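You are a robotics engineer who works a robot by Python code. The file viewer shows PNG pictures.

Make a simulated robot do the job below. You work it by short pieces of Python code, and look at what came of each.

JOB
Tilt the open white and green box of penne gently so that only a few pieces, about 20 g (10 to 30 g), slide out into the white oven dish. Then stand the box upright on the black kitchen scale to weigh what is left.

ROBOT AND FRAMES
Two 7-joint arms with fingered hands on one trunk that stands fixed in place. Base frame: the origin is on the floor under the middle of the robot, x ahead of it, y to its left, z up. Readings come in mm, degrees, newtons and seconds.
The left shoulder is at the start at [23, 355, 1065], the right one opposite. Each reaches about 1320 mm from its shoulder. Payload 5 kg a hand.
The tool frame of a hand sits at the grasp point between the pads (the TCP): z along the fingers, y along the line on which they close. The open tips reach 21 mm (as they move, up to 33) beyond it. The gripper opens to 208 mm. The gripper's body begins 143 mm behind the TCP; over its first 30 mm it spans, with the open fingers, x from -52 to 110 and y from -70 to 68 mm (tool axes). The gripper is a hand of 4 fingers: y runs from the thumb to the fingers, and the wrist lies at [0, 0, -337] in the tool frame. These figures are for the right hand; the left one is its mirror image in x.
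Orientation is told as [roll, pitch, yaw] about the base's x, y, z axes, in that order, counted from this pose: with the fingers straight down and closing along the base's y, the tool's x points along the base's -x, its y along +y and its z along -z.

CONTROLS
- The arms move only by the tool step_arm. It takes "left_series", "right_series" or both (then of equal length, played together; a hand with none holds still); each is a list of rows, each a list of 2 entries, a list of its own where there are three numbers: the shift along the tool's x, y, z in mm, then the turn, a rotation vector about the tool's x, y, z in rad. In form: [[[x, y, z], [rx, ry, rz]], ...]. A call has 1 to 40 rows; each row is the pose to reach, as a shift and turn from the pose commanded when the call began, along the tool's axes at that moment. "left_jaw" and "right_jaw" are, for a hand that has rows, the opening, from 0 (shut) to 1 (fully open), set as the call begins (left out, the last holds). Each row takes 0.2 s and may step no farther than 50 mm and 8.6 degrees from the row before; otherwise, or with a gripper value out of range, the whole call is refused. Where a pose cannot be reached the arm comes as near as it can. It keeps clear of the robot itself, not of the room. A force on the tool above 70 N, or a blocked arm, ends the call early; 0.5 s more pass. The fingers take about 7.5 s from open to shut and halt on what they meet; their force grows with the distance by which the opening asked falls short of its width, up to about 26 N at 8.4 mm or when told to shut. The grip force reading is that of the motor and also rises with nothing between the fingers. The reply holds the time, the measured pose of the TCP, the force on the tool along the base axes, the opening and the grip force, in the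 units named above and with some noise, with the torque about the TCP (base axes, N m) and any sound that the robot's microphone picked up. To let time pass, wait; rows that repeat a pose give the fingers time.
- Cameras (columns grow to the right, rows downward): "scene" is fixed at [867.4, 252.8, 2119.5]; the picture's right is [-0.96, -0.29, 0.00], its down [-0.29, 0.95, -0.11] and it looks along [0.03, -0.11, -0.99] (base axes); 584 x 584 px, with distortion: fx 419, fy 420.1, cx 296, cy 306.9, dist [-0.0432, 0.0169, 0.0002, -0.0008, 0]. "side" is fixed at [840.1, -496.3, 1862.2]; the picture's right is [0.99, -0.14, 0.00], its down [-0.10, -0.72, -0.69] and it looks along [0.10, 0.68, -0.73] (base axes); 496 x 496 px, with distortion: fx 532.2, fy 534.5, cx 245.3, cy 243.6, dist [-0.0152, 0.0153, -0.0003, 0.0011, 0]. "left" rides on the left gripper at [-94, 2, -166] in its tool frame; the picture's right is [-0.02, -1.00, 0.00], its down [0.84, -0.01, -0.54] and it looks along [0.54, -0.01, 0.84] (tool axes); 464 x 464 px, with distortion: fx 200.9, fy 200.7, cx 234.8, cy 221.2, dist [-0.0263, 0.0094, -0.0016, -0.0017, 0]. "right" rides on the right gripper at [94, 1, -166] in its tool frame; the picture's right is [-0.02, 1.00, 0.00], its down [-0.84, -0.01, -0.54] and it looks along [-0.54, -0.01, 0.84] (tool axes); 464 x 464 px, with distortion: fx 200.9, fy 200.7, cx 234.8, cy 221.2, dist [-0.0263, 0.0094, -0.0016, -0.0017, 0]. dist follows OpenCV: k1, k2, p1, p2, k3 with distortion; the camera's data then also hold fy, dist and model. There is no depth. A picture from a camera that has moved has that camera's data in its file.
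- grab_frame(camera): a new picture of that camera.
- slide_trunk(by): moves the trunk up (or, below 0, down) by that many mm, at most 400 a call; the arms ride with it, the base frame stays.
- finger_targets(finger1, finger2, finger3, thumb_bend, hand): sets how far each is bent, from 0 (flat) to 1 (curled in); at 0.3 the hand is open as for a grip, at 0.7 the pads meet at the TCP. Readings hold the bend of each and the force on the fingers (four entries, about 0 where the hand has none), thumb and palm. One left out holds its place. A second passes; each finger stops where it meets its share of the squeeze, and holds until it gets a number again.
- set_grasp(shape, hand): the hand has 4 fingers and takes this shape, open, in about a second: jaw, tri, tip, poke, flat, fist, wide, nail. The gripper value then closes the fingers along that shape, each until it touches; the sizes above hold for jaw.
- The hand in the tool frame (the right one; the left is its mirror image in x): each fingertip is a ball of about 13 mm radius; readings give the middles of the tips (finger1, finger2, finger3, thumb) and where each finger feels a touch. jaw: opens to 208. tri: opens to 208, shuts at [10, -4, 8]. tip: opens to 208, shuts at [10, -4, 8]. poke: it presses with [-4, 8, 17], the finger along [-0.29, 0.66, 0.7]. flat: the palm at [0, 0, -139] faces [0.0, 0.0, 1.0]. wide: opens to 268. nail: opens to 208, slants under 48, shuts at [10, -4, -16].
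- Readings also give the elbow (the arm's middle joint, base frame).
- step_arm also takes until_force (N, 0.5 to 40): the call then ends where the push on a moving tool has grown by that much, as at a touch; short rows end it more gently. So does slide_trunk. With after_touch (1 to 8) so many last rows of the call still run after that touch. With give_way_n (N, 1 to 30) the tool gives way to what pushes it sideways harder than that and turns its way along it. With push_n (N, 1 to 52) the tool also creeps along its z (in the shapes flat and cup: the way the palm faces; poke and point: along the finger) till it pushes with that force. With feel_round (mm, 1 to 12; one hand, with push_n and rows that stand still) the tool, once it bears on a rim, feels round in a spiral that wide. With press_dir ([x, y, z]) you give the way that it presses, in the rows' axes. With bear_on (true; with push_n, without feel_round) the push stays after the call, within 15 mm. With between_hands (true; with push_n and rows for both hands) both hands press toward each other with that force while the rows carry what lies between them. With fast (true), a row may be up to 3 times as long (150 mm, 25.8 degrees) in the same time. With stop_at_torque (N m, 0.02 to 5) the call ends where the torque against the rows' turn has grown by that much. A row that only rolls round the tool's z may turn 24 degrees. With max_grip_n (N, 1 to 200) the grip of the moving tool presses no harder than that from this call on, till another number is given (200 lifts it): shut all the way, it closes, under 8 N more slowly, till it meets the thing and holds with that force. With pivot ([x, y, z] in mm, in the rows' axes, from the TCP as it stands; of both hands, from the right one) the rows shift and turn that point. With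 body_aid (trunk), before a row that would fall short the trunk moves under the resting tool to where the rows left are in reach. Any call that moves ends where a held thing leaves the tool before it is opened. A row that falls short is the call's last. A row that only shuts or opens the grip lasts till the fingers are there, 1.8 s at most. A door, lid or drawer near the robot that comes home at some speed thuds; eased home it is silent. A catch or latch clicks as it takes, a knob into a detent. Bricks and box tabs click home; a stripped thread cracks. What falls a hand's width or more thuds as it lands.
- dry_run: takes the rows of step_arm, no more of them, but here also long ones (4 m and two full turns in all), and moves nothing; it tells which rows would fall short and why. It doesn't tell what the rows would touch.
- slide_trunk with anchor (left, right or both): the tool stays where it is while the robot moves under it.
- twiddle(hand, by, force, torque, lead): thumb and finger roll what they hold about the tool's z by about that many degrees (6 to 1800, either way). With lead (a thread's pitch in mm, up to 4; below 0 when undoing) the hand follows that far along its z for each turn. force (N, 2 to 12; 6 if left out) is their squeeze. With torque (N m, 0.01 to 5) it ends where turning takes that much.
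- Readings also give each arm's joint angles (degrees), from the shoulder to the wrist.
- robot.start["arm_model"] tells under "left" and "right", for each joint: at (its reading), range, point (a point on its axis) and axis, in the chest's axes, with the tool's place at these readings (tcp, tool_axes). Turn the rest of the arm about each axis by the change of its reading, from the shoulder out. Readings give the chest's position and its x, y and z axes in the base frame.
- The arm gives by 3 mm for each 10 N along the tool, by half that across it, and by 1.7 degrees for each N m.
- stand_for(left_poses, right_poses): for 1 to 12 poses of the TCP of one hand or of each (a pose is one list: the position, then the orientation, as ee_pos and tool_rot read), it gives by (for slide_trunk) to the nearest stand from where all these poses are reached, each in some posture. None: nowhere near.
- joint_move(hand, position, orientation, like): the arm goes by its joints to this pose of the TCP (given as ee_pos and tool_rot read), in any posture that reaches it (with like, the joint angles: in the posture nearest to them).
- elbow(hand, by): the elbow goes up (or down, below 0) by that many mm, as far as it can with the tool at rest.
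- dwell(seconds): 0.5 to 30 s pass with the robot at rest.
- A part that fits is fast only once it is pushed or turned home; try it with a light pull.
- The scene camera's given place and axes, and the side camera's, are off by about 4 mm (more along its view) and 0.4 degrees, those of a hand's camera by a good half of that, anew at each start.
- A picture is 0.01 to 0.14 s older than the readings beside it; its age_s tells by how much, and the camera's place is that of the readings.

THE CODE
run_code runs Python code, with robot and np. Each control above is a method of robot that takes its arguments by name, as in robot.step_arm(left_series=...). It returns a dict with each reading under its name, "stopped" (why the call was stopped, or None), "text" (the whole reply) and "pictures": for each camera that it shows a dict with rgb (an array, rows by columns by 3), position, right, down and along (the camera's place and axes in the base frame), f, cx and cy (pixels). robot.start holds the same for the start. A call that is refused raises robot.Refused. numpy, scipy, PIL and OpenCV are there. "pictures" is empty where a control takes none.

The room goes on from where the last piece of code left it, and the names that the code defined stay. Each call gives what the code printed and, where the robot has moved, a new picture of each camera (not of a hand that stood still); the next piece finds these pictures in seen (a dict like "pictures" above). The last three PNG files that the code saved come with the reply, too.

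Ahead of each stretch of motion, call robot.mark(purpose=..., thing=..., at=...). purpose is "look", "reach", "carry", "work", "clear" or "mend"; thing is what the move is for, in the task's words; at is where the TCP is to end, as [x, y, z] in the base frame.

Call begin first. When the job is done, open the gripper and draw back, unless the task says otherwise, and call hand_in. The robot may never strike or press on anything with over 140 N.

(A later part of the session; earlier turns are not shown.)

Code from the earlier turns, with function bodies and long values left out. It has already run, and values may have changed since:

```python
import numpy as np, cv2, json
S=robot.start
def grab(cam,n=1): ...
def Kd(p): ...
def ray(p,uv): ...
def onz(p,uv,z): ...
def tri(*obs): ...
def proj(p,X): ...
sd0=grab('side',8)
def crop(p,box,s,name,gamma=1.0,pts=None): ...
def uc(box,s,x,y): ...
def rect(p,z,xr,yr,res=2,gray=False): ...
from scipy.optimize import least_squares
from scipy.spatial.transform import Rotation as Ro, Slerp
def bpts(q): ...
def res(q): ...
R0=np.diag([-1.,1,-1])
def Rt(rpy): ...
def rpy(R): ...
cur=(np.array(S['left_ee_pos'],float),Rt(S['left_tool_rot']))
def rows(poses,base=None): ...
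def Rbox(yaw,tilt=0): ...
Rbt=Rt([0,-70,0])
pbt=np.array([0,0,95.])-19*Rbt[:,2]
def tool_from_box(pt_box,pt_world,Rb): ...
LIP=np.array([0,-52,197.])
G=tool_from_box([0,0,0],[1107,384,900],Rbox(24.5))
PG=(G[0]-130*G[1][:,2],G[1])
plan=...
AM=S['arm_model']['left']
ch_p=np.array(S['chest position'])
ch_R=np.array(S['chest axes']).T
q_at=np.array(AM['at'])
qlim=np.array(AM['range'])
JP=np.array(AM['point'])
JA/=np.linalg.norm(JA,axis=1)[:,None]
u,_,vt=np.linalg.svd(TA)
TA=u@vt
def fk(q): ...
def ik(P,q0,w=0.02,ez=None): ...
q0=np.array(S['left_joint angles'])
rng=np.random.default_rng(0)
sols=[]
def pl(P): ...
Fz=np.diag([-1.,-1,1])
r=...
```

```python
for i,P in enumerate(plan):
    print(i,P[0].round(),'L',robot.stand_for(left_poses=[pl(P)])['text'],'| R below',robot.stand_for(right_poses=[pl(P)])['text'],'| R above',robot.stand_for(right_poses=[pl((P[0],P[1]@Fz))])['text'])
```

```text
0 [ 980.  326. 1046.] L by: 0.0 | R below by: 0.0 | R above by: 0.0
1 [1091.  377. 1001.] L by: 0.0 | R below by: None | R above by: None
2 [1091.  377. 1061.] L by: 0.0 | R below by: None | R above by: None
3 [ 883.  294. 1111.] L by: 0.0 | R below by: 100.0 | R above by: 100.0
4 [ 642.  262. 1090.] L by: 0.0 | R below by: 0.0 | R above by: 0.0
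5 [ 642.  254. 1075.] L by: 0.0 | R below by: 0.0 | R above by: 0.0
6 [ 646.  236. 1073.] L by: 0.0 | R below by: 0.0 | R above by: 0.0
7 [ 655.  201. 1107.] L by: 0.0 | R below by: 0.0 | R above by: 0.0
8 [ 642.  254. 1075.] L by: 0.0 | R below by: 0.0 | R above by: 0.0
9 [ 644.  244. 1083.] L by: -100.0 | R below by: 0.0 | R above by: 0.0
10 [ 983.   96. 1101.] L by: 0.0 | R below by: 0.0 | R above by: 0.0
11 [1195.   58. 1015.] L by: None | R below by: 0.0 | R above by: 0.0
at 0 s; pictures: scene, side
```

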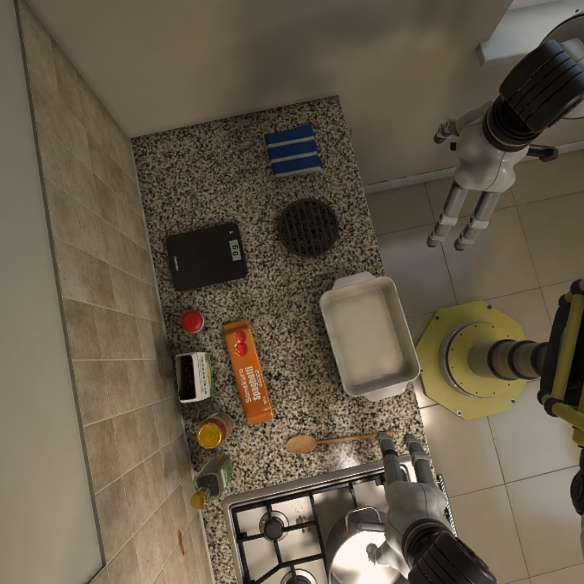

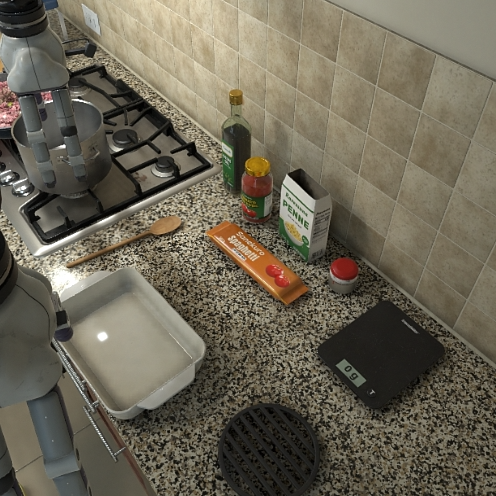

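```python
for psi in [8,4,0,-5,-10,-20,-30]:
    P=tool_from_box([0,0,0],[1212,62,914],Rbox(psi))
    o=[robot.stand_for(left_poses=[pl(P)])['text']]
    for t,z in [(30,1140),(80,1040),(100,1005),(125,1010)]:
        o.append(robot.stand_for(left_poses=[pl(tool_from_box(LIP,[689,158,z],Rbox(psi,t)))])['text'])
    q,e=ik(P,np.array([100,5,-100,50,-150,50,0.]))
    print(psi,o,q.round(),round(e,1))
```

```text
8 ['by: 0.0', 'by: 0.0', 'by: 0.0', 'by: 0.0', 'by: 0.0'] [ 100.    1. -101.   49. -143.   56.  -11.] 0.0
4 ['by: 0.0', 'by: 0.0', 'by: 0.0', 'by: 0.0', 'by: 0.0'] [ 100.    4. -101.   52. -143.   52.  -13.] 0.0
0 ['by: 0.0', 'by: 0.0', 'by: 0.0', 'by: 0.0', 'by: 0.0'] [ 101.    7. -102.   55. -142.   49.  -14.] 0.0
-5 ['by: 0.0', 'by: 0.0', 'by: 0.0', 'by: 0.0', 'by: 0.0'] [ 101.   10. -103.   57. -140.   43.  -17.] 0.0
-10 ['by: 0.0', 'by: 0.0', 'by: -100.0', 'by: 100.0', 'by: 0.0'] [ 102.   12. -103.   58. -137.   37.  -21.] 0.0
-20 ['by: 0.0', 'by: 0.0', 'by: -200.0', 'by: 100.0', 'by: 100.0'] [ 103.   15. -106.   58. -124.   25.  -35.] 0.0
-30 ['by: 0.0', 'by: 0.0', 'by: -100.0', 'by: 100.0', 'by: 100.0'] [  92.   17.  -84.   53. -105.   26.  -77.] 0.0
at 0 s; pictures: scene, side
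```

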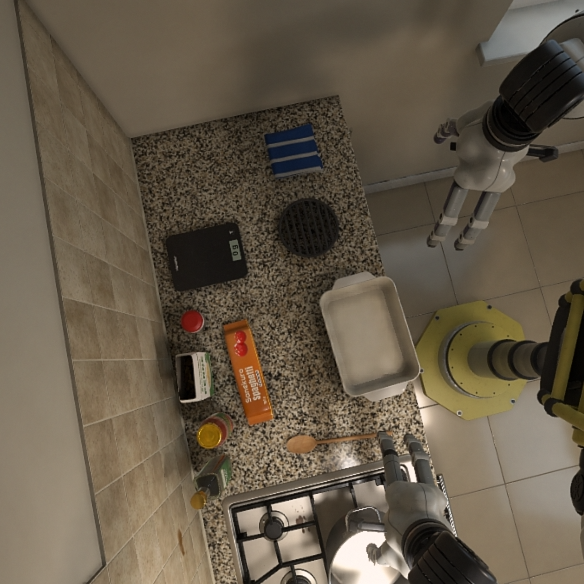

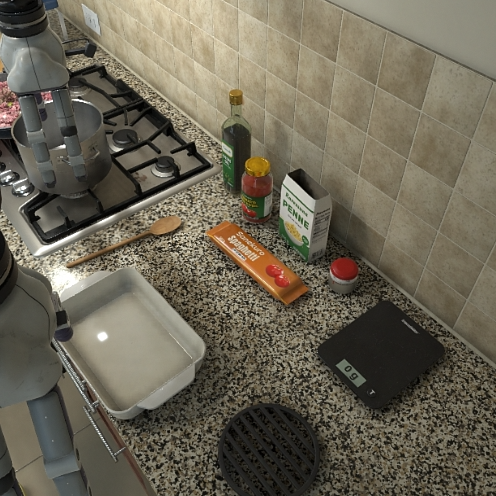

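```python
l0=grab('left',6); crop(l0,(0,0,464,464),2,'a.png',0.7)
# pot rim: fit circle to rim points in side + left views
obs=[(sd0,uc((0,0),5,*p)) for p in [(57,650),(85,715),(170,752),(300,745),(450,680),(515,590),(480,530),(400,495)]]+[(l0,p) for p in [(10,84),(45,82),(90,97),(130,128),(155,165),(160,200)]]
def rs(q): return [np.linalg.norm(onz(p,uv,q[2])[:2]-q[:2])-q[3] for p,uv in obs]
f=least_squares(rs,[530,620,1070,120]);print('pot',f.x.round(),f.fun.round())
print('pan',onz(sd0,(15,105),970).round())
for h in (0,100,140,170):
  for psi in (8,4,0):
    pp=[PG,G]+[tool_from_box(LIP,[689,158,z],Rbox(psi,t)) for t,z in [(30,1140),(60,1090),(80,1040),(100,1005),(125,1010)]]+[tool_from_box([0,0,0],[1212,62,z],Rbox(psi)) for z in (914,960)]
    print(h,psi,[robot.stand_for(left_poses=[pl((p-[0,0,h],R))])['text'][4:] for p,R in pp])
```

```text
pot [ 538.  675. 1118.  111.] [-4. -0.  4.  1. -2.  2.  1.  3. -2. -2. -1. -1.  1. -0.]
pan [ 343. 1021.  970.]
0 8 ['0.0', '0.0', '0.0', '0.0', '0.0', '0.0', '0.0', '0.0', '0.0']
0 4 ['0.0', '0.0', '0.0', '0.0', '0.0', '0.0', '0.0', '0.0', '0.0']
0 0 ['0.0', '0.0', '0.0', '0.0', '0.0', '0.0', '0.0', '0.0', '0.0']
100 8 ['0.0', '0.0', '0.0', '0.0', '0.0', '0.0', '0.0', '0.0', '0.0']
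100 4 ['0.0', '0.0', '0.0', '0.0', '0.0', '0.0', '0.0', '0.0', '0.0']
100 0 ['0.0', '0.0', '-100.0', '0.0', '0.0', '0.0', '0.0', '0.0', '0.0']
140 8 ['0.0', '0.0', '0.0', '0.0', '0.0', '0.0', '0.0', '-200.0', '0.0']
140 4 ['0.0', '0.0', '0.0', '0.0', '0.0', '0.0', '0.0', '-200.0', '0.0']
140 0 ['0.0', '0.0', '100.0', '0.0', '0.0', '0.0', '0.0', '-200.0', '0.0']
170 8 ['0.0', '-100.0', '0.0', '0.0', '0.0', '0.0', '0.0', '-300.0', '-100.0']
170 4 ['0.0', '-100.0', '0.0', '0.0', '0.0', '0.0', '0.0', '-300.0', '-100.0']
170 0 ['0.0', '-100.0', '100.0', '0.0', '0.0', '0.0', '0.0', '-300.0', '-100.0']
at 0 s; pictures: scene, side, a.png
```

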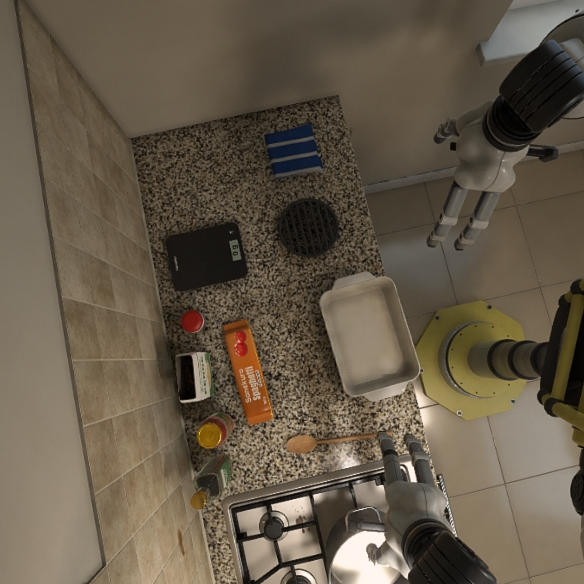

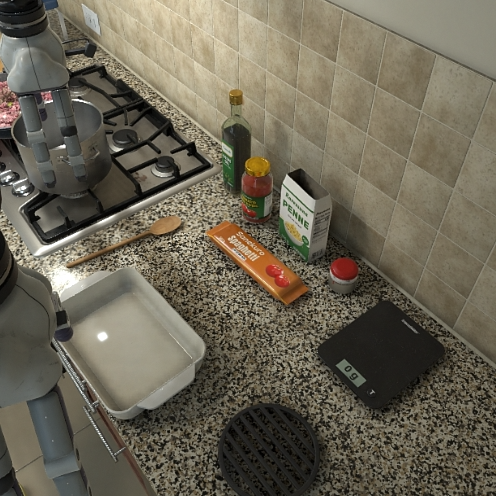

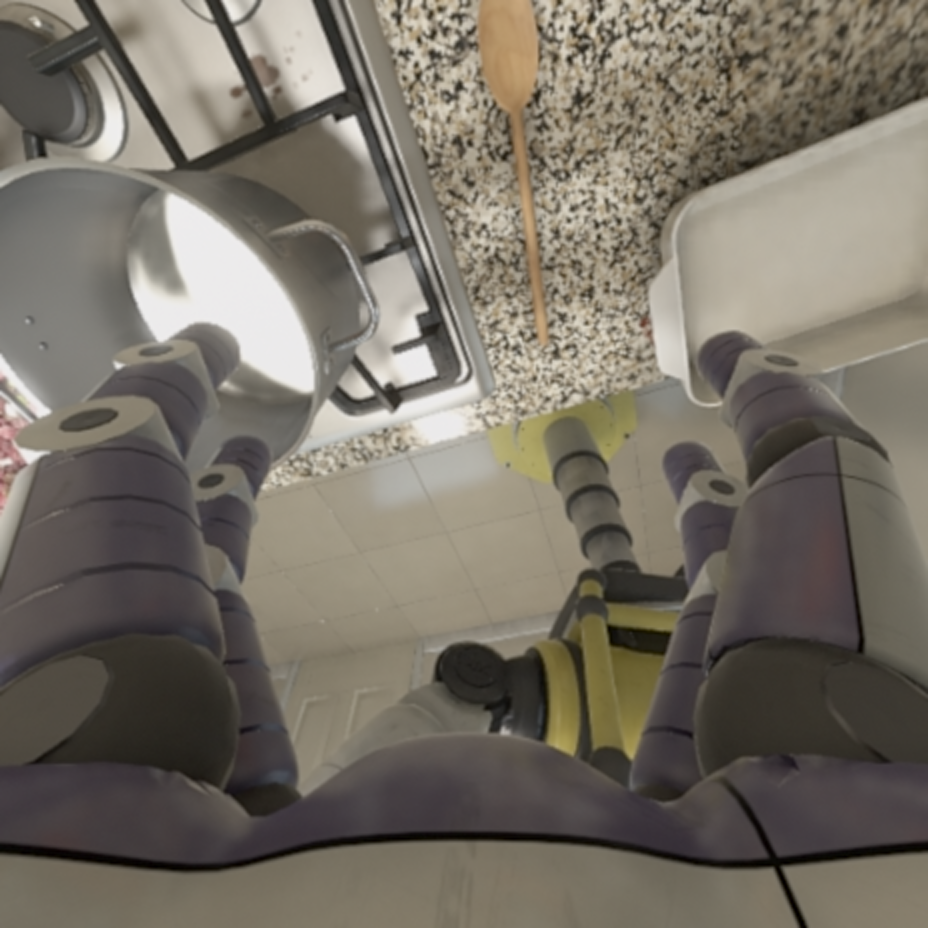

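```python
from scipy.optimize import minimize
import time
ch_p=np.array(S['chest position'])+[0,0,90]
def fkN(Q):
    N=len(Q);R=np.tile(np.eye(3),(N,1,1));t=np.zeros((N,3));pts=[]
    for i in range(7):
        pts.append((R@JP[i]+t)@ch_R.T+ch_p)
        a=np.radians(Q[:,i]-q_at[i])[:,None,None];k=JA[i];Kx=np.array([[0,-k[2],k[1]],[k[2],0,-k[0]],[-k[1],k[0],0]])
        Ri=np.eye(3)+np.sin(a)*Kx+(1-np.cos(a))*(Kx@Kx); t=t+np.einsum('nij,nj->ni',R,JP[i]-Ri@JP[i]); R=R@Ri
    return (R@np.array(AM['tcp'])+t)@ch_R.T+ch_p, ch_R@R@TA, np.stack(pts,1)
HP=np.array([[x,y,z] for x in(-45,45) for y in(-130,130) for z in (21,)]+[[-115,0,-166],[56,70,-150],[56,-70,-150]],float)
def seg(qa,qb,N=15):
    s=np.linspace(0,1,N)[:,None]; p,R,pts=fkN(qa+(qb-qa)*s)
    dev=np.linalg.norm(p-(p[0]+(p[-1]-p[0])*np.clip(((p-p[0])@(p[-1]-p[0])/np.sum((p[-1]-p[0])**2)),0,1)[:,None]),axis=1).max()
    sink=min(p[0,2],p[-1,2])-p[:,2].min()
    H=(p[:,None,:]+np.einsum('nij,kj->nki',R,HP)).reshape(-1,3)
    need=np.clip(1020+(H[:,1]-430)*1.8,1020,1230); cl=(H[:,2]-need).min()
    wall=(1234-H[:,0]*.866-H[:,1]*.5-np.clip((H[:,2]-1250)*2,150,420)).min()
    L=np.linalg.norm(np.diff(p,axis=0),axis=1).sum(); A=np.degrees(np.arccos(np.clip((np.einsum('nij,nij->n',R[1:],R[:-1])-1)/2,-1,1))).sum()
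    fa=np.concatenate([pts[:,3]*(1-u)+pts[:,5]*u for u in (0,.25,.5,.75,1)]); dp=np.hypot(np.maximum(np.linalg.norm(fa[:,:2]-[538,675],axis=1)-150,0),np.maximum(fa[:,2]-1120,0)).min()
    return dict(dev=dev,sink=sink,cl=cl,wall=wall,L=L,A=A,ez=pts[:,3,2].min(),dp=dp,top=pts[:,5,2].max())
APP=(G[0]-200*G[1][:,2]+[0,0,50],G[1])
qg,e=ik(APP,np.array([130,23,-133,99,-131,72,22.]),ez=1460); print(APP[0],qg.round(),e,fk(qg)[2][3])
def pen(d): return d['L']+3*d['A']+20*(max(d['dev']-170,0)+max(d['sink']-30,0)+max(-d['cl'],0)+max(-d['wall'],0)+max(1145-d['ez'],0)+max(150-d['dp'],0)+max(d['top']-1680,0))
def cost(qm): return pen(seg(q0,qm))+pen(seg(qm,qg))+1.0*(np.abs(qm-q0).max()+np.abs(qg-qm).max())
print('direct',{k:round(v) for k,v in seg(q0,qg).items()})
best=[];t0=time.time()
while time.time()-t0<25:
    x0=np.clip((q0+qg)/2+rng.normal(0,40,7),qlim[:,0]+8,qlim[:,1]-8)
    f=minimize(cost,x0,method='Nelder-Mead',bounds=list(zip(qlim[:,0]+8,qlim[:,1]-8)),options=dict(maxfev=1500,adaptive=True)); best.append((f.fun,f.x))
best.sort(key=lambda a:a[0])
for c,qm in best[:5]:
    print(round(c),qm.round(),fk(qm)[0].round(),rpy(fk(qm)[1]).round(),fk(qm)[2][3].round());print('   ',{k:round(v) for k,v in seg(q0,qm).items()},{k:round(v) for k,v in seg(qm,qg).items()})
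```

```text
[ 919.73662777  298.65916458 1119.90241139] [ 132.   21. -134.  107. -130.   76.   28.] 0.0004602005542975456 [ 403.97379494  514.2809651  1459.84444631]
direct {'dev': 484, 'sink': 273, 'cl': -436, 'wall': -79, 'L': 1410, 'A': 141, 'ez': 1111, 'dp': 23, 'top': 1634}
2304 [ 87.  89. -19. 130. -76.  90. -32.] [ 473.  519. 1367.] [-33. -52.  26.] [  49.  865. 1191.]
    {'dev': 145, 'sink': 0, 'cl': 0, 'wall': -33, 'L': 393, 'A': 67, 'ez': 1191, 'dp': 356, 'top': 1666} {'dev': 87, 'sink': 19, 'cl': 0, 'wall': 40, 'L': 631, 'A': 66, 'ez': 1190, 'dp': 168, 'top': 1543}
2307 [ 80.  89. -11. 128. -71.  91. -16.] [ 455.  513. 1370.] [-47. -36.  42.] [  49.  865. 1189.]
    {'dev': 125, 'sink': 0, 'cl': 0, 'wall': -33, 'L': 353, 'A': 65, 'ez': 1189, 'dp': 359, 'top': 1668} {'dev': 97, 'sink': 25, 'cl': 0, 'wall': 48, 'L': 660, 'A': 71, 'ez': 1183, 'dp': 150, 'top': 1556}
2307 [ 85.  94. -18. 135. -73.  82. -27.] [ 453.  485. 1356.] [-40. -51.  31.] [   3.  865. 1195.]
    {'dev': 144, 'sink': 0, 'cl': 0, 'wall': -33, 'L': 363, 'A': 69, 'ez': 1195, 'dp': 385, 'top': 1662} {'dev': 95, 'sink': 28, 'cl': 0, 'wall': 83, 'L': 639, 'A': 73, 'ez': 1189, 'dp': 168, 'top': 1520}
2310 [ 86.  88. -19. 132. -78.  90. -45.] [ 481.  506. 1355.] [-14. -57.   3.] [  61.  864. 1189.]
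    {'dev': 155, 'sink': 0, 'cl': 0, 'wall': -33, 'L': 400, 'A': 68, 'ez': 1189, 'dp': 344, 'top': 1661} {'dev': 94, 'sink': 22, 'cl': 0, 'wall': 54, 'L': 622, 'A': 68, 'ez': 1188, 'dp': 163, 'top': 1533}
2311 [ 88.  85. -19. 123. -71.  97. -30.] [ 466.  533. 1375.] [-37. -41.  28.] [  80.  862. 1190.]
    {'dev': 141, 'sink': 0, 'cl': 0, 'wall': -33, 'L': 404, 'A': 63, 'ez': 1190, 'dp': 338, 'top': 1674} {'dev': 78, 'sink': 14, 'cl': 0, 'wall': 14, 'L': 635, 'A': 66, 'ez': 1190, 'dp': 166, 'top': 1577}
at 0 s; pictures: none, as the robot has not moved
```

```python
def show(r):
    print('t',r['t'],'stop',r['stopped'],'| pos',r['left_ee_pos'],'rot',r['left_tool_rot'],'F',r['left_wrist_force'],'T',r['left_torque'],'w',r['left_width'],'g',r['left_grasp_force'],'| q',r['left_joint angles'],'el',r['left_elbow'],'chest',r['chest position'])
qm=best[0][1].copy(); qm[1]=86; Pm=fk(qm)[:2]; print(seg(q0,qm),seg(qm,qg))
robot.mark(purpose='reach',thing='box of penne',at=[float(v) for v in G[0]])
r=robot.slide_trunk(by=90); show(r)
r=robot.joint_move(hand='left',position=pl(Pm)[:3],orientation=pl(Pm)[3:],like=[float(v) for v in qm]); show(r)
ch_p=np.array(r['chest position']); d=seg(np.array(r['left_joint angles']),qg); print(d)
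if d['dev']<185 and d['sink']<45 and d['cl']>-40 and d['dp']>120 and d['ez']>1130:
    r=robot.joint_move(hand='left',position=pl(APP)[:3],orientation=pl(APP)[3:],like=[float(v) for v in qg]); show(r); cur=APP
```

```text
{'dev': np.float64(164.45640449748157), 'sink': np.float64(0.0), 'cl': np.float64(-6.997862221455762), 'wall': np.float64(-33.372027964071094), 'L': np.float64(407.7348652247946), 'A': np.float64(67.70163710733284), 'ez': np.float64(1189.0517599661691), 'dp': np.float64(336.00832859679247), 'top': np.float64(1663.1430524917375)} {'dev': np.float64(95.16491695656444), 'sink': np.float64(18.9451926363447), 'cl': np.float64(3.5374074764613397), 'wall': np.float64(47.310002179577566), 'L': np.float64(623.8698833725994), 'A': np.float64(66.21462307681766), 'ez': np.float64(1189.0517599661691), 'dp': np.float64(164.56143850786322), 'top': np.float64(1541.9822532882556)}
t 1.6 stop None | pos [582.2, 468.5, 1294.1] rot [0.0, 0.0, 10.6] F [-0.4, 0.3, 0.5] T [-0.05, 0.05, 0.03] w 207.7 g 0.0 | q [-13.2, 143.7, 30.8, 90.2, -38.0, 95.4, -54.7] el [150.4, 640.2, 1557.4] chest [1.6, -0.2, 1155.0]
t 6.7 stop None | pos [480.7, 497.4, 1367.0] rot [-33.6, -51.7, 24.0] F [-0.3, 0.0, -0.5] T [-0.01, 0.03, -0.01] w 207.8 g 0.0 | q [50.7, 132.1, -9.9, 130.3, -47.0, 45.9, -56.1] el [-215.7, 738.1, 1398.3] chest [0.5, -0.6, 1156.9]
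{'dev': np.float64(155.37523712258331), 'sink': np.float64(115.99058380289273), 'cl': np.float64(-216.74227182272398), 'wall': np.float64(91.88836581106972), 'L': np.float64(792.9095740239461), 'A': np.float64(110.88450884627848), 'ez': np.float64(1166.2253372674384), 'dp': np.float64(116.08330773188939), 'top': np.float64(1539.5813993543356)}
at 7 s; pictures: scene, right, left, side
```

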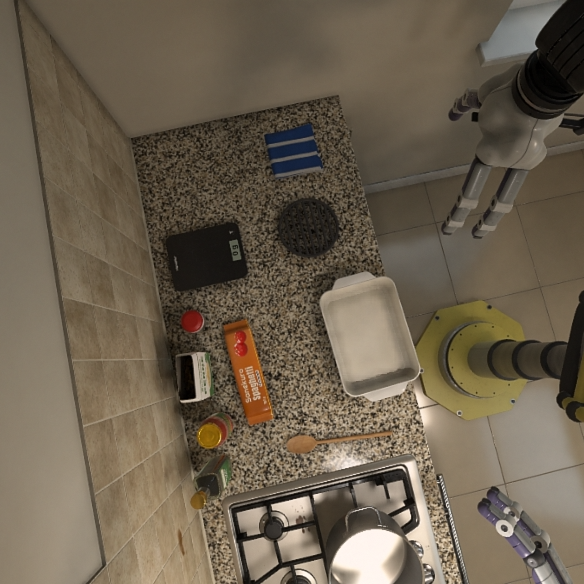

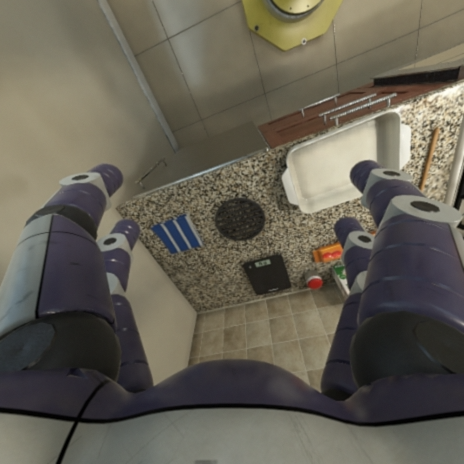

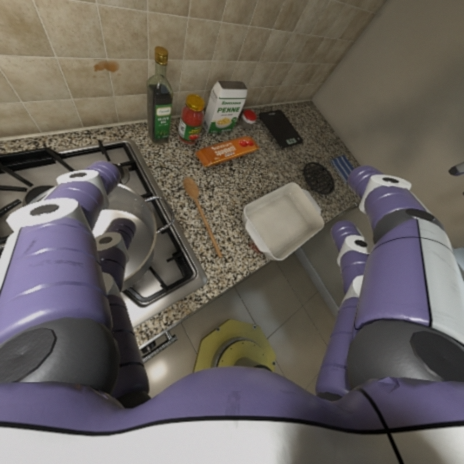

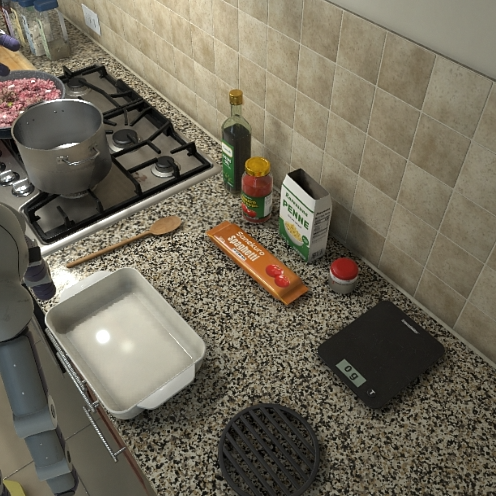

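```python
cur=Pm; q1=np.array(r['left_joint angles']); l1=seen['left']
plan=[APP,PG,G,(G[0]+[0,0,60],G[1]),tool_from_box([0,0,0],[900,300,1010],Rbox(15))]+[tool_from_box(LIP,[689,158+dy,z],Rbox(7,t)) for t,z,dy in [(40,1130,10),(80,1040,0),(100,1005,0),(125,1010,0),(80,1040,0),(30,1140,0)]]+[tool_from_box([0,0,0],[1000,100,1000],Rbox(5)),tool_from_box([0,0,0],[1212,62,914],Rbox(4))]
print(robot.dry_run(left_series=rows(plan))['text'])
for E in [(np.array([800,300,1330.]),Rt([0,-65,20])),(np.array([850,300,1280.]),Rt([0,-70,20])),(np.array([850,380,1330.]),Rt([0,-65,15])),(np.array([800,250,1250.]),Rt([0,-70,24.5]))]:
    print(E[0])
    q=qg.copy()
    for ez in (1640,1600,1540,1480,1400,1320,1240,1160,1080):
        q,e=ik(E,q,w=0.002,ez=ez); print('  ',q.round(),round(e,1),fk(q)[2][3].round(),{k:round(v) for k,v in seg(q1,q).items()})
```

```text
left hand would fall short: row 1, 2, 3, 4, 5, 6, 7, 8, 9, 10, 11, 12, 13 (row 1: joint 1, 2 at its end (1 is at the shoulder); short by 13.0 mm and 1.0 degrees; another posture of the arm reaches the last pose; with body_aid the robot looks for a place from which the rows are in reach)
left fingertips at the last pose, as now bent (base frame): [[1203.0, 179.0, 1040.0], [1184.0, 177.0, 985.0], [1200.0, -56.0, 986.0], [1220.0, -55.0, 1040.0]]
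[ 800.  300. 1330.]
   [ 168.   15. -147.  113.  -98.   54.   13.] 0.0 [ 164.  470. 1633.] {'dev': 217, 'sink': 139, 'cl': -52, 'wall': 72, 'L': 775, 'A': 124, 'ez': 1177, 'dp': 200, 'top': 1540}
   [ 162.   23. -138.  113. -103.   64.   11.] 0.0 [ 205.  529. 1600.] {'dev': 166, 'sink': 123, 'cl': -78, 'wall': 71, 'L': 685, 'A': 112, 'ez': 1178, 'dp': 202, 'top': 1540}
   [ 151.   31. -124.  113. -109.   77.    7.] 0.0 [ 263.  590. 1540.] {'dev': 127, 'sink': 118, 'cl': -102, 'wall': 53, 'L': 612, 'A': 96, 'ez': 1178, 'dp': 205, 'top': 1540}
   [ 140.   35. -111.  113. -115.   87.    3.] 0.0 [ 312.  622. 1480.] {'dev': 148, 'sink': 122, 'cl': -119, 'wall': 43, 'L': 591, 'A': 83, 'ez': 1178, 'dp': 196, 'top': 1540}
   [ 126.   38.  -93.  113. -123.   98.   -3.] 0.0 [ 368.  639. 1400.] {'dev': 176, 'sink': 126, 'cl': -128, 'wall': 33, 'L': 599, 'A': 69, 'ez': 1177, 'dp': 178, 'top': 1540}
   [ 112.   37.  -76.  113. -131.  108.  -11.] 0.0 [ 418.  632. 1320.] {'dev': 195, 'sink': 126, 'cl': -118, 'wall': 16, 'L': 615, 'A': 56, 'ez': 1170, 'dp': 130, 'top': 1540}
   [ 101.   33.  -62.  113. -141.  115.  -19.] 0.1 [ 455.  607. 1249.] {'dev': 207, 'sink': 121, 'cl': -102, 'wall': 4, 'L': 626, 'A': 46, 'ez': 1154, 'dp': 75, 'top': 1540}
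   [ 100.   33.  -62.  113. -141.  115.  -19.] 0.6 [ 455.  607. 1248.] {'dev': 207, 'sink': 121, 'cl': -102, 'wall': 4, 'L': 626, 'A': 46, 'ez': 1154, 'dp': 74, 'top': 1540}
   [ 100.   33.  -62.  113. -141.  115.  -19.] 1.1 [ 456.  607. 1246.] {'dev': 207, 'sink': 121, 'cl': -102, 'wall': 4, 'L': 626, 'A': 45, 'ez': 1153, 'dp': 73, 'top': 1540}
[ 850.  300. 1280.]
   [ 159.   15. -147.  113. -113.   57.   24.] 0.0 [ 232.  465. 1608.] {'dev': 211, 'sink': 146, 'cl': -87, 'wall': 73, 'L': 801, 'A': 121, 'ez': 1175, 'dp': 175, 'top': 1540}
   [ 158.   17. -145.  113. -114.   59.   23.] 0.0 [ 241.  481. 1600.] {'dev': 199, 'sink': 141, 'cl': -103, 'wall': 73, 'L': 779, 'A': 118, 'ez': 1176, 'dp': 176, 'top': 1540}
   [ 149.   26. -132.  113. -119.   72.   17.] 0.0 [ 291.  557. 1540.] {'dev': 147, 'sink': 126, 'cl': -132, 'wall': 73, 'L': 687, 'A': 101, 'ez': 1176, 'dp': 181, 'top': 1540}
   [ 139.   32. -120.  113. -124.   81.   11.] 0.0 [ 331.  600. 1480.] {'dev': 159, 'sink': 122, 'cl': -153, 'wall': 73, 'L': 656, 'A': 89, 'ez': 1176, 'dp': 172, 'top': 1540}
   [ 126.   37. -104.  113. -131.   91.    3.] 0.0 [ 376.  629. 1400.] {'dev': 188, 'sink': 122, 'cl': -170, 'wall': 73, 'L': 657, 'A': 75, 'ez': 1174, 'dp': 159, 'top': 1540}
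   [ 113.   38.  -88.  113. -138.   99.   -5.] 0.0 [ 414.  636. 1320.] {'dev': 209, 'sink': 119, 'cl': -159, 'wall': 73, 'L': 671, 'A': 62, 'ez': 1168, 'dp': 132, 'top': 1540}
   [ 100.   36.  -72.  113. -147.  106.  -14.] 0.0 [ 446.  624. 1240.] {'dev': 222, 'sink': 112, 'cl': -142, 'wall': 68, 'L': 683, 'A': 51, 'ez': 1152, 'dp': 71, 'top': 1540}
   [  89.   31.  -58.  113. -157.  111.  -24.] 0.0 [ 473.  593. 1160.] {'dev': 228, 'sink': 100, 'cl': -119, 'wall': 56, 'L': 686, 'A': 43, 'ez': 1121, 'dp': 11, 'top': 1540}
   [  83.   27.  -50.  113. -164.  114.  -32.] 0.1 [ 485.  564. 1114.] {'dev': 228, 'sink': 90, 'cl': -101, 'wall': 44, 'L': 684, 'A': 41, 'ez': 1093, 'dp': 0, 'top': 1540}
[ 850.  380. 1330.]
   [ 163.   28. -147.  110. -106.   52.    3.] 0.1 [ 190.  579. 1583.] {'dev': 190, 'sink': 130, 'cl': -77, 'wall': -14, 'L': 726, 'A': 106, 'ez': 1176, 'dp': 191, 'top': 1540}
   [ 163.   28. -147.  110. -106.   52.    3.] 0.0 [ 190.  579. 1583.] {'dev': 190, 'sink': 130, 'cl': -77, 'wall': -14, 'L': 726, 'A': 106, 'ez': 1176, 'dp': 191, 'top': 1540}
   [ 157.   35. -137.  110. -110.   60.   -1.] 0.0 [ 220.  627. 1540.] {'dev': 146, 'sink': 120, 'cl': -98, 'wall': -14, 'L': 658, 'A': 94, 'ez': 1175, 'dp': 197, 'top': 1540}
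   [ 147.   42. -123.  110. -115.   70.   -5.] 0.0 [ 260.  669. 1480.] {'dev': 135, 'sink': 115, 'cl': -124, 'wall': -27, 'L': 608, 'A': 81, 'ez': 1176, 'dp': 203, 'top': 1540}
   [ 132.   46. -104.  110. -121.   81.  -11.] 0.0 [ 310.  698. 1400.] {'dev': 160, 'sink': 113, 'cl': -119, 'wall': -36, 'L': 590, 'A': 64, 'ez': 1177, 'dp': 195, 'top': 1540}
   [ 116.   47.  -83.  110. -128.   91.  -18.] 0.0 [ 358.  702. 1320.] {'dev': 178, 'sink': 107, 'cl': -103, 'wall': -42, 'L': 593, 'A': 50, 'ez': 1175, 'dp': 167, 'top': 1540}
   [ 101.   44.  -63.  110. -137.  100.  -26.] 0.0 [ 403.  683. 1240.] {'dev': 185, 'sink': 97, 'cl': -81, 'wall': -57, 'L': 592, 'A': 38, 'ez': 1161, 'dp': 98, 'top': 1540}
   [  88.   37.  -46.  110. -148.  108.  -37.] 0.0 [ 446.  637. 1160.] {'dev': 185, 'sink': 80, 'cl': -51, 'wall': -64, 'L': 585, 'A': 32, 'ez': 1129, 'dp': 25, 'top': 1540}
   [  77.   25.  -29.  110. -163.  115.  -52.] 0.0 [ 485.  553. 1080.] {'dev': 178, 'sink': 50, 'cl': -6, 'wall': -69, 'L': 572, 'A': 37, 'ez': 1071, 'dp': 0, 'top': 1540}
[ 800.  250. 1250.]
   [ 162.    4. -147.  116. -105.   59.   34.] 0.0 [ 212.  369. 1630.] {'dev': 233, 'sink': 146, 'cl': -74, 'wall': 95, 'L': 855, 'A': 138, 'ez': 1176, 'dp': 172, 'top': 1540}
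   [ 156.   12. -138.  116. -110.   70.   30.] 0.0 [ 259.  441. 1600.] {'dev': 175, 'sink': 127, 'cl': -79, 'wall': 93, 'L': 744, 'A': 124, 'ez': 1176, 'dp': 177, 'top': 1540}
   [ 145.   21. -126.  116. -116.   83.   24.] 0.0 [ 319.  512. 1540.] {'dev': 137, 'sink': 117, 'cl': -116, 'wall': 92, 'L': 664, 'A': 109, 'ez': 1176, 'dp': 171, 'top': 1540}
   [ 136.   26. -115.  116. -122.   93.   19.] 0.0 [ 364.  552. 1480.] {'dev': 162, 'sink': 118, 'cl': -155, 'wall': 95, 'L': 647, 'A': 97, 'ez': 1174, 'dp': 162, 'top': 1540}
   [ 124.   30. -101.  116. -130.  103.   12.] 0.0 [ 410.  578. 1400.] {'dev': 196, 'sink': 123, 'cl': -188, 'wall': 98, 'L': 660, 'A': 84, 'ez': 1171, 'dp': 146, 'top': 1540}
   [ 112.   31.  -87.  116. -138.  111.    4.] 0.0 [ 447.  584. 1320.] {'dev': 221, 'sink': 125, 'cl': -189, 'wall': 100, 'L': 684, 'A': 73, 'ez': 1163, 'dp': 104, 'top': 1540}
   [ 104.   30.  -79.  116. -144.  115.   -2.] 0.2 [ 465.  579. 1271.] {'dev': 232, 'sink': 123, 'cl': -182, 'wall': 100, 'L': 698, 'A': 66, 'ez': 1153, 'dp': 75, 'top': 1540}
   [ 104.   30.  -79.  116. -144.  115.   -2.] 0.8 [ 466.  579. 1269.] {'dev': 233, 'sink': 123, 'cl': -181, 'wall': 100, 'L': 699, 'A': 66, 'ez': 1152, 'dp': 74, 'top': 1540}
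   [ 104.   30.  -79.  116. -145.  115.   -3.] 1.4 [ 466.  579. 1267.] {'dev': 233, 'sink': 123, 'cl': -181, 'wall': 101, 'L': 699, 'A': 65, 'ez': 1152, 'dp': 74, 'top': 1540}
at 7 s; pictures: scene, side
```

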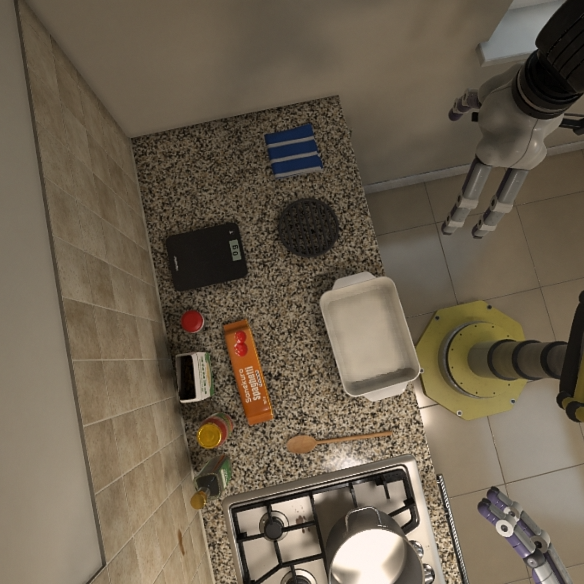

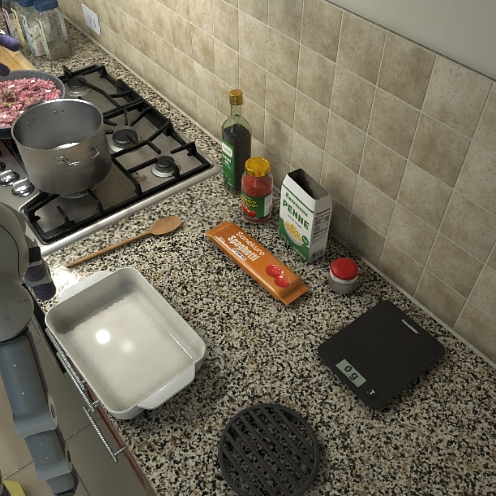

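```python
print(ik(Pm,q0,w=0.01)[0].round(), ik(Pm,qlim.mean(1),w=0.01)[0].round())
s=np.linspace(0,1,15)[:,None];p,_,_=fkN(q0+(qm-q0)*s);print('timed dev',np.linalg.norm(p-(p[0]+(p[-1]-p[0])*s),axis=1).max())
def jac(q):
    p,R,pts=fkN(np.vstack([q,q+0.01*np.eye(7)])); J=np.zeros((6,7))
    J[:3]=(p[1:]-p[0]).T/0.01; J[3:]=300*Ro.from_matrix(R[1:]@R[0].T).as_rotvec().T/0.01; return p[0],R[0],pts[0],J
def lerp(A,B,s): return (A[0]+(B[0]-A[0])*s, A[1]@Ro.from_rotvec(s*Ro.from_matrix(A[1].T@B[1]).as_rotvec()).as_matrix())
def follow(q,poses,start,n=12):
    Q=[];A=start
    for B in poses:
        for s in np.linspace(0,1,n+1)[1:]:
            P=lerp(A,B,s)
            for it in range(2):
                p,R,pts,J=jac(q); e=np.r_[P[0]-p,300*Ro.from_matrix(P[1]@R.T).as_rotvec()]; q=q+J.T@np.linalg.solve(J@J.T+0.01*np.eye(6),e)
            Q.append(q)
        A=B
    return np.array(Q)
END=tool_from_box([0,0,0],[1000,150,1050],Rbox(5))
print(follow(q1,[APP],cur).round()[::2])
t0=time.time()
for pos,o in [([650,480,1300],[-20,-70,15]),([650,480,1300],[0,-90,0]),([700,500,1300],[0,-70,-20]),([650,520,1300],[0,-90,-30]),([560,450,1280],[0,-90,-30]),([560,420,1250],[0,-80,0]),([600,400,1200],[0,-70,-10]),([520,420,1200],[0,-80,-10]),([520,350,1150],[0,-70,-20])]:
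    V=(np.array(pos,float),Rt(o)); Q=follow(q1,[V,APP],cur)
    print(pos,o,Q[11].round(),Q[-1].round(),fk(Q[-1])[2][3].round(),robot.dry_run(left_series=rows([V,APP,G,END]))['text'][:100],round(time.time()-t0))
```

```text
[ 15.  92.  49. 130. -74.  84. -33.] [ 80.  83. -11. 130. 102. -93. 149.]
timed dev 186.2928039515973
[[ 44. 136.  -7. 133. -52.  38. -50.]
 [ 27. 153.  -5. 136. -64.  17. -33.]
 [ 10. 190. -13. 136. -64. -16. -14.]
 [ -3. 208. -14. 132. -45. -23. -15.]
 [-15. 220. -16. 124. -31. -21. -13.]
 [-28. 230. -22. 113. -21. -13. -11.]]
[650, 480, 1300] [-20, -70, 15] [ 13. 175. -22. 137. -61. -25. -42.] [-34. 230. -24. 107.   6.  -7. -36.] [ 241.  -29. 1412.] left hand would fall short: row 2, 3, 4 (row 2: joint 1, 2 at its end (1 is at the shoulder); short  1
[650, 480, 1300] [0, -90, 0] [ -0. 186. -26. 147. -30. -62. -68.] [-32. 227. -19. 107.  32.  -9. -65.] [ 243.   -9. 1438.] left hand would fall short: row 1, 2, 3, 4 (row 1: joint 4 at its end (1 is at the shoulder); short  2
[700, 500, 1300] [0, -70, -20] [ 20. 122.  -5. 124. -75.  18. -69.] [-30. 223. -15. 107.  47. -11. -83.] [ 247.   13. 1461.] left hand would fall short: row 2, 3, 4 (row 2: joint 1, 2 at its end (1 is at the shoulder); short  3
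[650, 520, 1300] [0, -90, -30] [  79.  105.  -61.  128.  -57.   13. -109.] [  79.   30.  -66.  107. -168.  104.  -16.] [ 471.  582. 1079.] every row is in reach
left fingertips at the last pose, as now bent (base frame): [[989.0, 266.0, 11 3
[560, 450, 1280] [0, -90, -30] [ 69. 116. -54. 143. -80.   2. -81.] [ -28.  205.    2.  107.   65.  -28. -116.] [ 275.  139. 1544.] left hand would fall short: row 2, 3, 4 (row 2: joint 4 at its end (1 is at the shoulder); short by  4
[560, 420, 1250] [0, -80, 0] [ 11. 198. -23. 158. -36. -52. -58.] [-33. 229. -22. 107.  16.  -8. -47.] [ 241.  -22. 1421.] left hand would fall short: row 1, 2, 3, 4 (row 1: joint 4 at its end (1 is at the shoulder); short  5
[600, 400, 1200] [0, -70, -10] [  7. 184. -21. 150. -48. -41. -60.] [-33. 229. -22. 107.  17.  -8. -48.] [ 242.  -22. 1422.] left hand would fall short: row 1, 2, 3, 4 (row 1: joint 4 at its end (1 is at the shoulder); short  6
[520, 420, 1200] [0, -80, -10] [ 13. 174. -31. 161. -47. -54. -79.] [-31. 225. -17. 107.  39. -10. -73.] [ 245.   -0. 1448.] left hand would fall short: row 1, 2 (row 1: joint 4 at its end (1 is at the shoulder); short by 115 8
[520, 350, 1150] [0, -70, -20] [ 12. 172. -23. 159. -53. -43. -75.] [-32. 227. -19. 107.  32.  -9. -65.] [ 243.   -9. 1438.] left hand would fall short: row 1, 2, 3, 4 (row 1: joint 4 at its end (1 is at the shoulder); short  9
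at 7 s; pictures: scene, side
```

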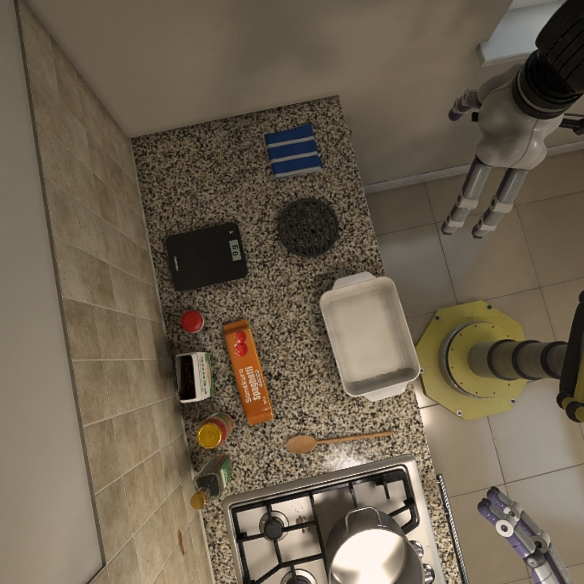

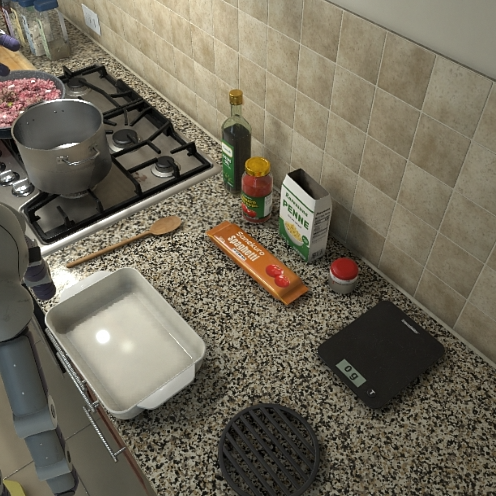

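```python
def bez(A,V,B,n):
    return [lerp(lerp(A,V,s),lerp(V,B,s),s) for s in np.linspace(0,1,n+1)[1:]]
def evalv(x):
    V=(np.array(x[:3]),Ro.from_rotvec(np.radians(x[3:])).as_matrix()@Rt([0,-80,0])); path=bez(cur,V,APP,24); Q=follow(q1,path,cur,1)
    p,R,pts=fkN(Q); H=(p[:,None,:]+np.einsum('nij,kj->nki',R,HP)).reshape(-1,3)
    cl=(H[:,2]-np.clip(1020+(H[:,1]-430)*1.8,1020,1230)).min()
    fa=np.concatenate([pts[:,3]*(1-u)+pts[:,5]*u for u in (0,.25,.5,.75,1)]); dp=np.hypot(np.maximum(np.linalg.norm(fa[:,:2]-[538,675],axis=1)-150,0),np.maximum(fa[:,2]-1120,0)).min()
    L=np.linalg.norm(np.diff(p,axis=0),axis=1).sum(); A=np.degrees(np.arccos(np.clip((np.einsum('nij,nij->n',R[1:],R[:-1])-1)/2,-1,1))).sum()
    lim=min((Q-qlim[:,0]).min(),(qlim[:,1]-Q).min())
    return dict(L=L,A=A,cl=cl,dp=dp,lim=lim,ez=pts[:,3,2].min(),eend=pts[-1,3,2],dq=np.abs(np.diff(Q,axis=0)).max()),path,Q
def cv(d): return d['L']+3*d['A']+5*(max(-d['cl'],0)+max(150-d['dp'],0)+max(1150-d['ez'],0)+max(1360-d['eend'],0))+50*max(4-d['lim'],0)+10*max(d['dq']-15,0)
t0=time.time();mu=np.array([650,600,1350,0,-5,-40.]);sg=np.array([100,100,100,50,30,30.])
while time.time()-t0<40:
    X=mu+sg*rng.normal(size=(60,6)); C=np.array([cv(evalv(x)[0]) for x in X]); E=X[np.argsort(C)[:12]]; mu=E.mean(0); sg=0.6*sg+0.45*E.std(0)
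d,path,Q=evalv(mu); print(mu.round(),sg.round(),{k:round(v) for k,v in d.items()})
for P,q in zip(path[1::2],Q[1::2]): print(P[0].round(),P[1][:,2].round(2),q.round(),fk(q)[2][3].round())
print(robot.dry_run(left_series=rows(path+plan[1:]))['text'])
```

```text
[ 834.  424. 1239.   51.  -22.  -64.] [12. 11. 12.  4.  2.  1.] {'L': 521, 'A': 106, 'cl': 15, 'dp': 150, 'lim': -4, 'ez': 1309, 'eend': 1362, 'dq': 15}
[ 537.  484. 1345.] [ 0.84 -0.32 -0.43] [ 49. 124. -13. 132. -57.  38. -66.] [-163.  780. 1372.]
[ 591.  471. 1324.] [ 0.85 -0.38 -0.36] [ 43. 118. -13. 131. -65.  31. -75.] [-107.  810. 1351.]
[ 641.  457. 1303.] [ 0.85 -0.42 -0.31] [ 34. 113.  -9. 130. -74.  25. -81.] [ -53.  827. 1337.]
[ 687.  442. 1282.] [ 0.85 -0.44 -0.27] [ 21. 112.  -2. 128. -83.  19. -81.] [  -8.  829. 1346.]
[ 729.  427. 1262.] [ 0.86 -0.44 -0.24] [   7.  114.    5.  127. -106.   12.  -64.] [  34.  820. 1368.]
[ 767.  411. 1241.] [ 0.89 -0.41 -0.22] [ -12.  108.   24.  126. -127.   19.  -51.] [  92.  834. 1319.]
[ 802.  394. 1221.] [ 0.92 -0.35 -0.19] [ -29.  110.   39.  126. -145.   26.  -35.] [ 142.  827. 1309.]
[ 833.  376. 1200.] [ 0.95 -0.26 -0.18] [ -41.  114.   47.  126. -157.   36.  -21.] [ 195.  808. 1316.]
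[ 860.  358. 1180.] [ 0.97 -0.13 -0.18] [ -48.  122.   51.  125. -161.   49.  -10.] [ 254.  773. 1333.]
[ 884.  339. 1160.] [ 0.98  0.02 -0.2 ] [ -53.  131.   55.  122. -158.   63.    0.] [ 319.  721. 1352.]
[ 904.  319. 1140.] [ 0.95  0.21 -0.25] [ -57.  141.   59.  117. -150.   76.    9.] [ 381.  652. 1364.]
[ 920.  299. 1120.] [ 0.86  0.39 -0.34] [ -61.  151.   63.  107. -139.   87.   17.] [ 433.  576. 1362.]
every row is in reach
left fingertips at the last pose, as now bent (base frame): [[1203.0, 179.0, 1040.0], [1184.0, 177.0, 985.0], [1200.0, -56.0, 986.0], [1220.0, -55.0, 1040.0]]
at 7 s; pictures: scene, side
```

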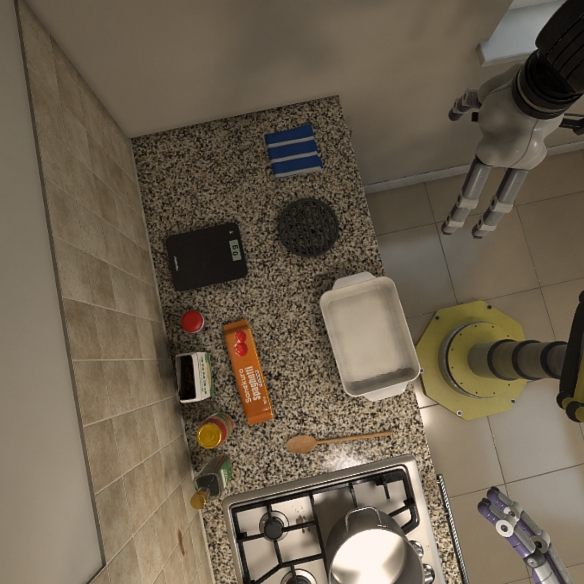

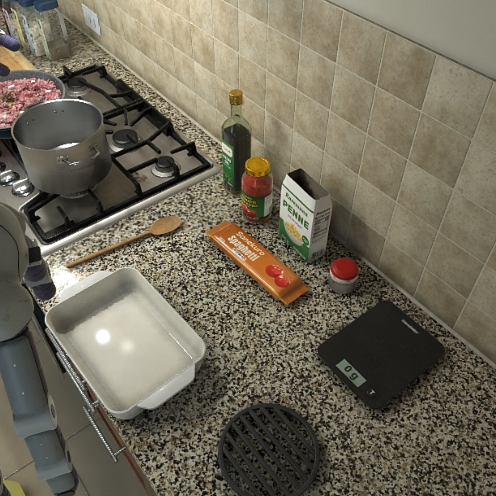

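```python
for x in [[834,424,1340,51,-22,-64],[834,424,1340,51,-22,-55],[834,424,1340,51,-22,-75],[834,460,1340,40,-22,-64],[834,460,1340,20,-22,-64],[834,460,1340,0,-22,-55],[834,500,1340,0,-20,-55],[834,500,1340,20,-10,-55],[834,540,1380,0,-10,-50]]:
    d,path,Q=evalv(np.array(x,float)); print(x,{k:round(v) for k,v in d.items()},Q[-1].round(),robot.dry_run(left_series=rows(path+[G,END]))['text'][:70].split('\n')[0])
```

```text
[834, 424, 1340, 51, -22, -64] {'L': 546, 'A': 106, 'cl': 50, 'dp': 185, 'lim': -4, 'ez': 1344, 'eend': 1376, 'dq': 17} [ -59.  151.   61.  107. -138.   85.   19.] every row is in reach
[834, 424, 1340, 51, -22, -55] {'L': 545, 'A': 101, 'cl': 50, 'dp': 194, 'lim': -6, 'ez': 1361, 'eend': 1393, 'dq': 20} [ -56.  153.   58.  107. -136.   84.   21.] left hand would fall short: row 24, 25, 26 (row 24: joint 1, 2 at its 
[834, 424, 1340, 51, -22, -75] {'L': 542, 'A': 113, 'cl': 51, 'dp': 189, 'lim': -68, 'ez': 1300, 'eend': 1506, 'dq': 21} [ -28.  215.   -6.  107.   61.  -19. -103.] every row is in reach
[834, 460, 1340, 40, -22, -64] {'L': 559, 'A': 102, 'cl': 35, 'dp': 181, 'lim': -6, 'ez': 1319, 'eend': 1391, 'dq': 36} [ -57.  153.   58.  107. -136.   84.   20.] every row is in reach
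[834, 460, 1340, 20, -22, -64] {'L': 548, 'A': 93, 'cl': 21, 'dp': 175, 'lim': -74, 'ez': 1298, 'eend': 1473, 'dq': 31} [-30. 221. -12. 107.  52. -13. -89.] every row is in reach
[834, 460, 1340, 0, -22, -55] {'L': 547, 'A': 82, 'cl': 17, 'dp': 173, 'lim': -74, 'ez': 1346, 'eend': 1476, 'dq': 17} [-29. 221. -12. 107.  53. -14. -91.] every row is in reach
[834, 500, 1340, 0, -20, -55] {'L': 555, 'A': 81, 'cl': -12, 'dp': 173, 'lim': -75, 'ez': 1323, 'eend': 1466, 'dq': 24} [-30. 222. -14. 107.  49. -12. -86.] every row is in reach
[834, 500, 1340, 20, -10, -55] {'L': 556, 'A': 82, 'cl': -7, 'dp': 203, 'lim': -78, 'ez': 1348, 'eend': 1452, 'dq': 17} [-31. 225. -16. 107.  42. -10. -76.] every row is in reach
[834, 540, 1380, 0, -10, -50] {'L': 576, 'A': 73, 'cl': -24, 'dp': 210, 'lim': -79, 'ez': 1344, 'eend': 1443, 'dq': 15} [-32. 226. -18. 107.  35.  -9. -69.] every row is in reach
at 7 s; pictures: scene, side
```

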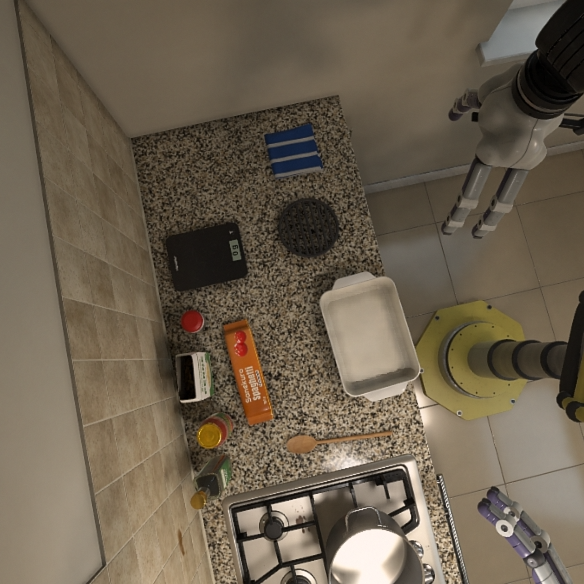

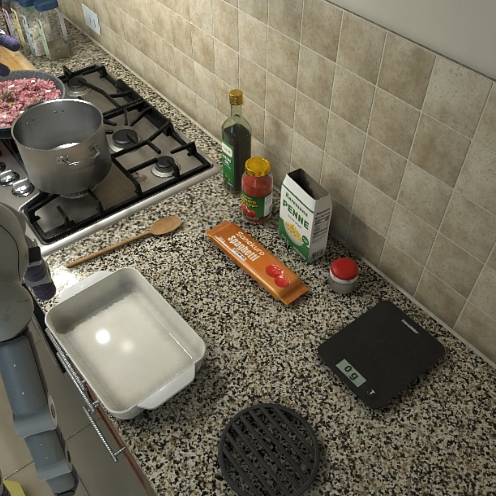

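```python
d,path,Q=evalv(np.array([834,480,1380,20,-18,-62.])); tx=robot.dry_run(left_series=rows(path+[G,END]))['text']; print(tx[:60],d['cl'])
def go(poses,**kw):
    global cur,last
    r=robot.step_arm(left_series=rows(poses),**kw); last=r
    if r['stopped']: cur=(np.array(r['left_ee_pos'],float),Rt(r['left_tool_rot'])); print(r['text'])
    else: cur=poses[-1]
    show(r); print('   err',(np.array(r['left_ee_pos'])-cur[0]).round(1),np.degrees(Ro.from_matrix(Rt(r['left_tool_rot'])@cur[1].T).as_rotvec()).round(1),[ (k,v) for k,v in r.items() if k not in S])
    return r
if tx.startswith('every'):
    r=go(path[:15],left_jaw=0.71)
```

```text
every row is in reach
left fingertips at the last pose, as n 34.75178303979874
t 10.6 stop None | pos [816.4, 411.5, 1276.1] rot [30.0, -78.5, -50.5] F [-1.2, 0.0, -0.8] T [0.03, 0.04, 0.03] w 144.2 g 0.1 | q [-7.4, 146.7, -1.1, 121.6, -42.1, -23.8, -94.5] el [112.1, 635.3, 1573.2] chest [0.5, -0.3, 1154.8]
   err [-1.4 -0.  -0.4] [-0.2 -0.1 -0.1] [("left joints allow a turn about the tool's z of", [80.0, -360.0])]
at 11 s; pictures: scene, left, side
```

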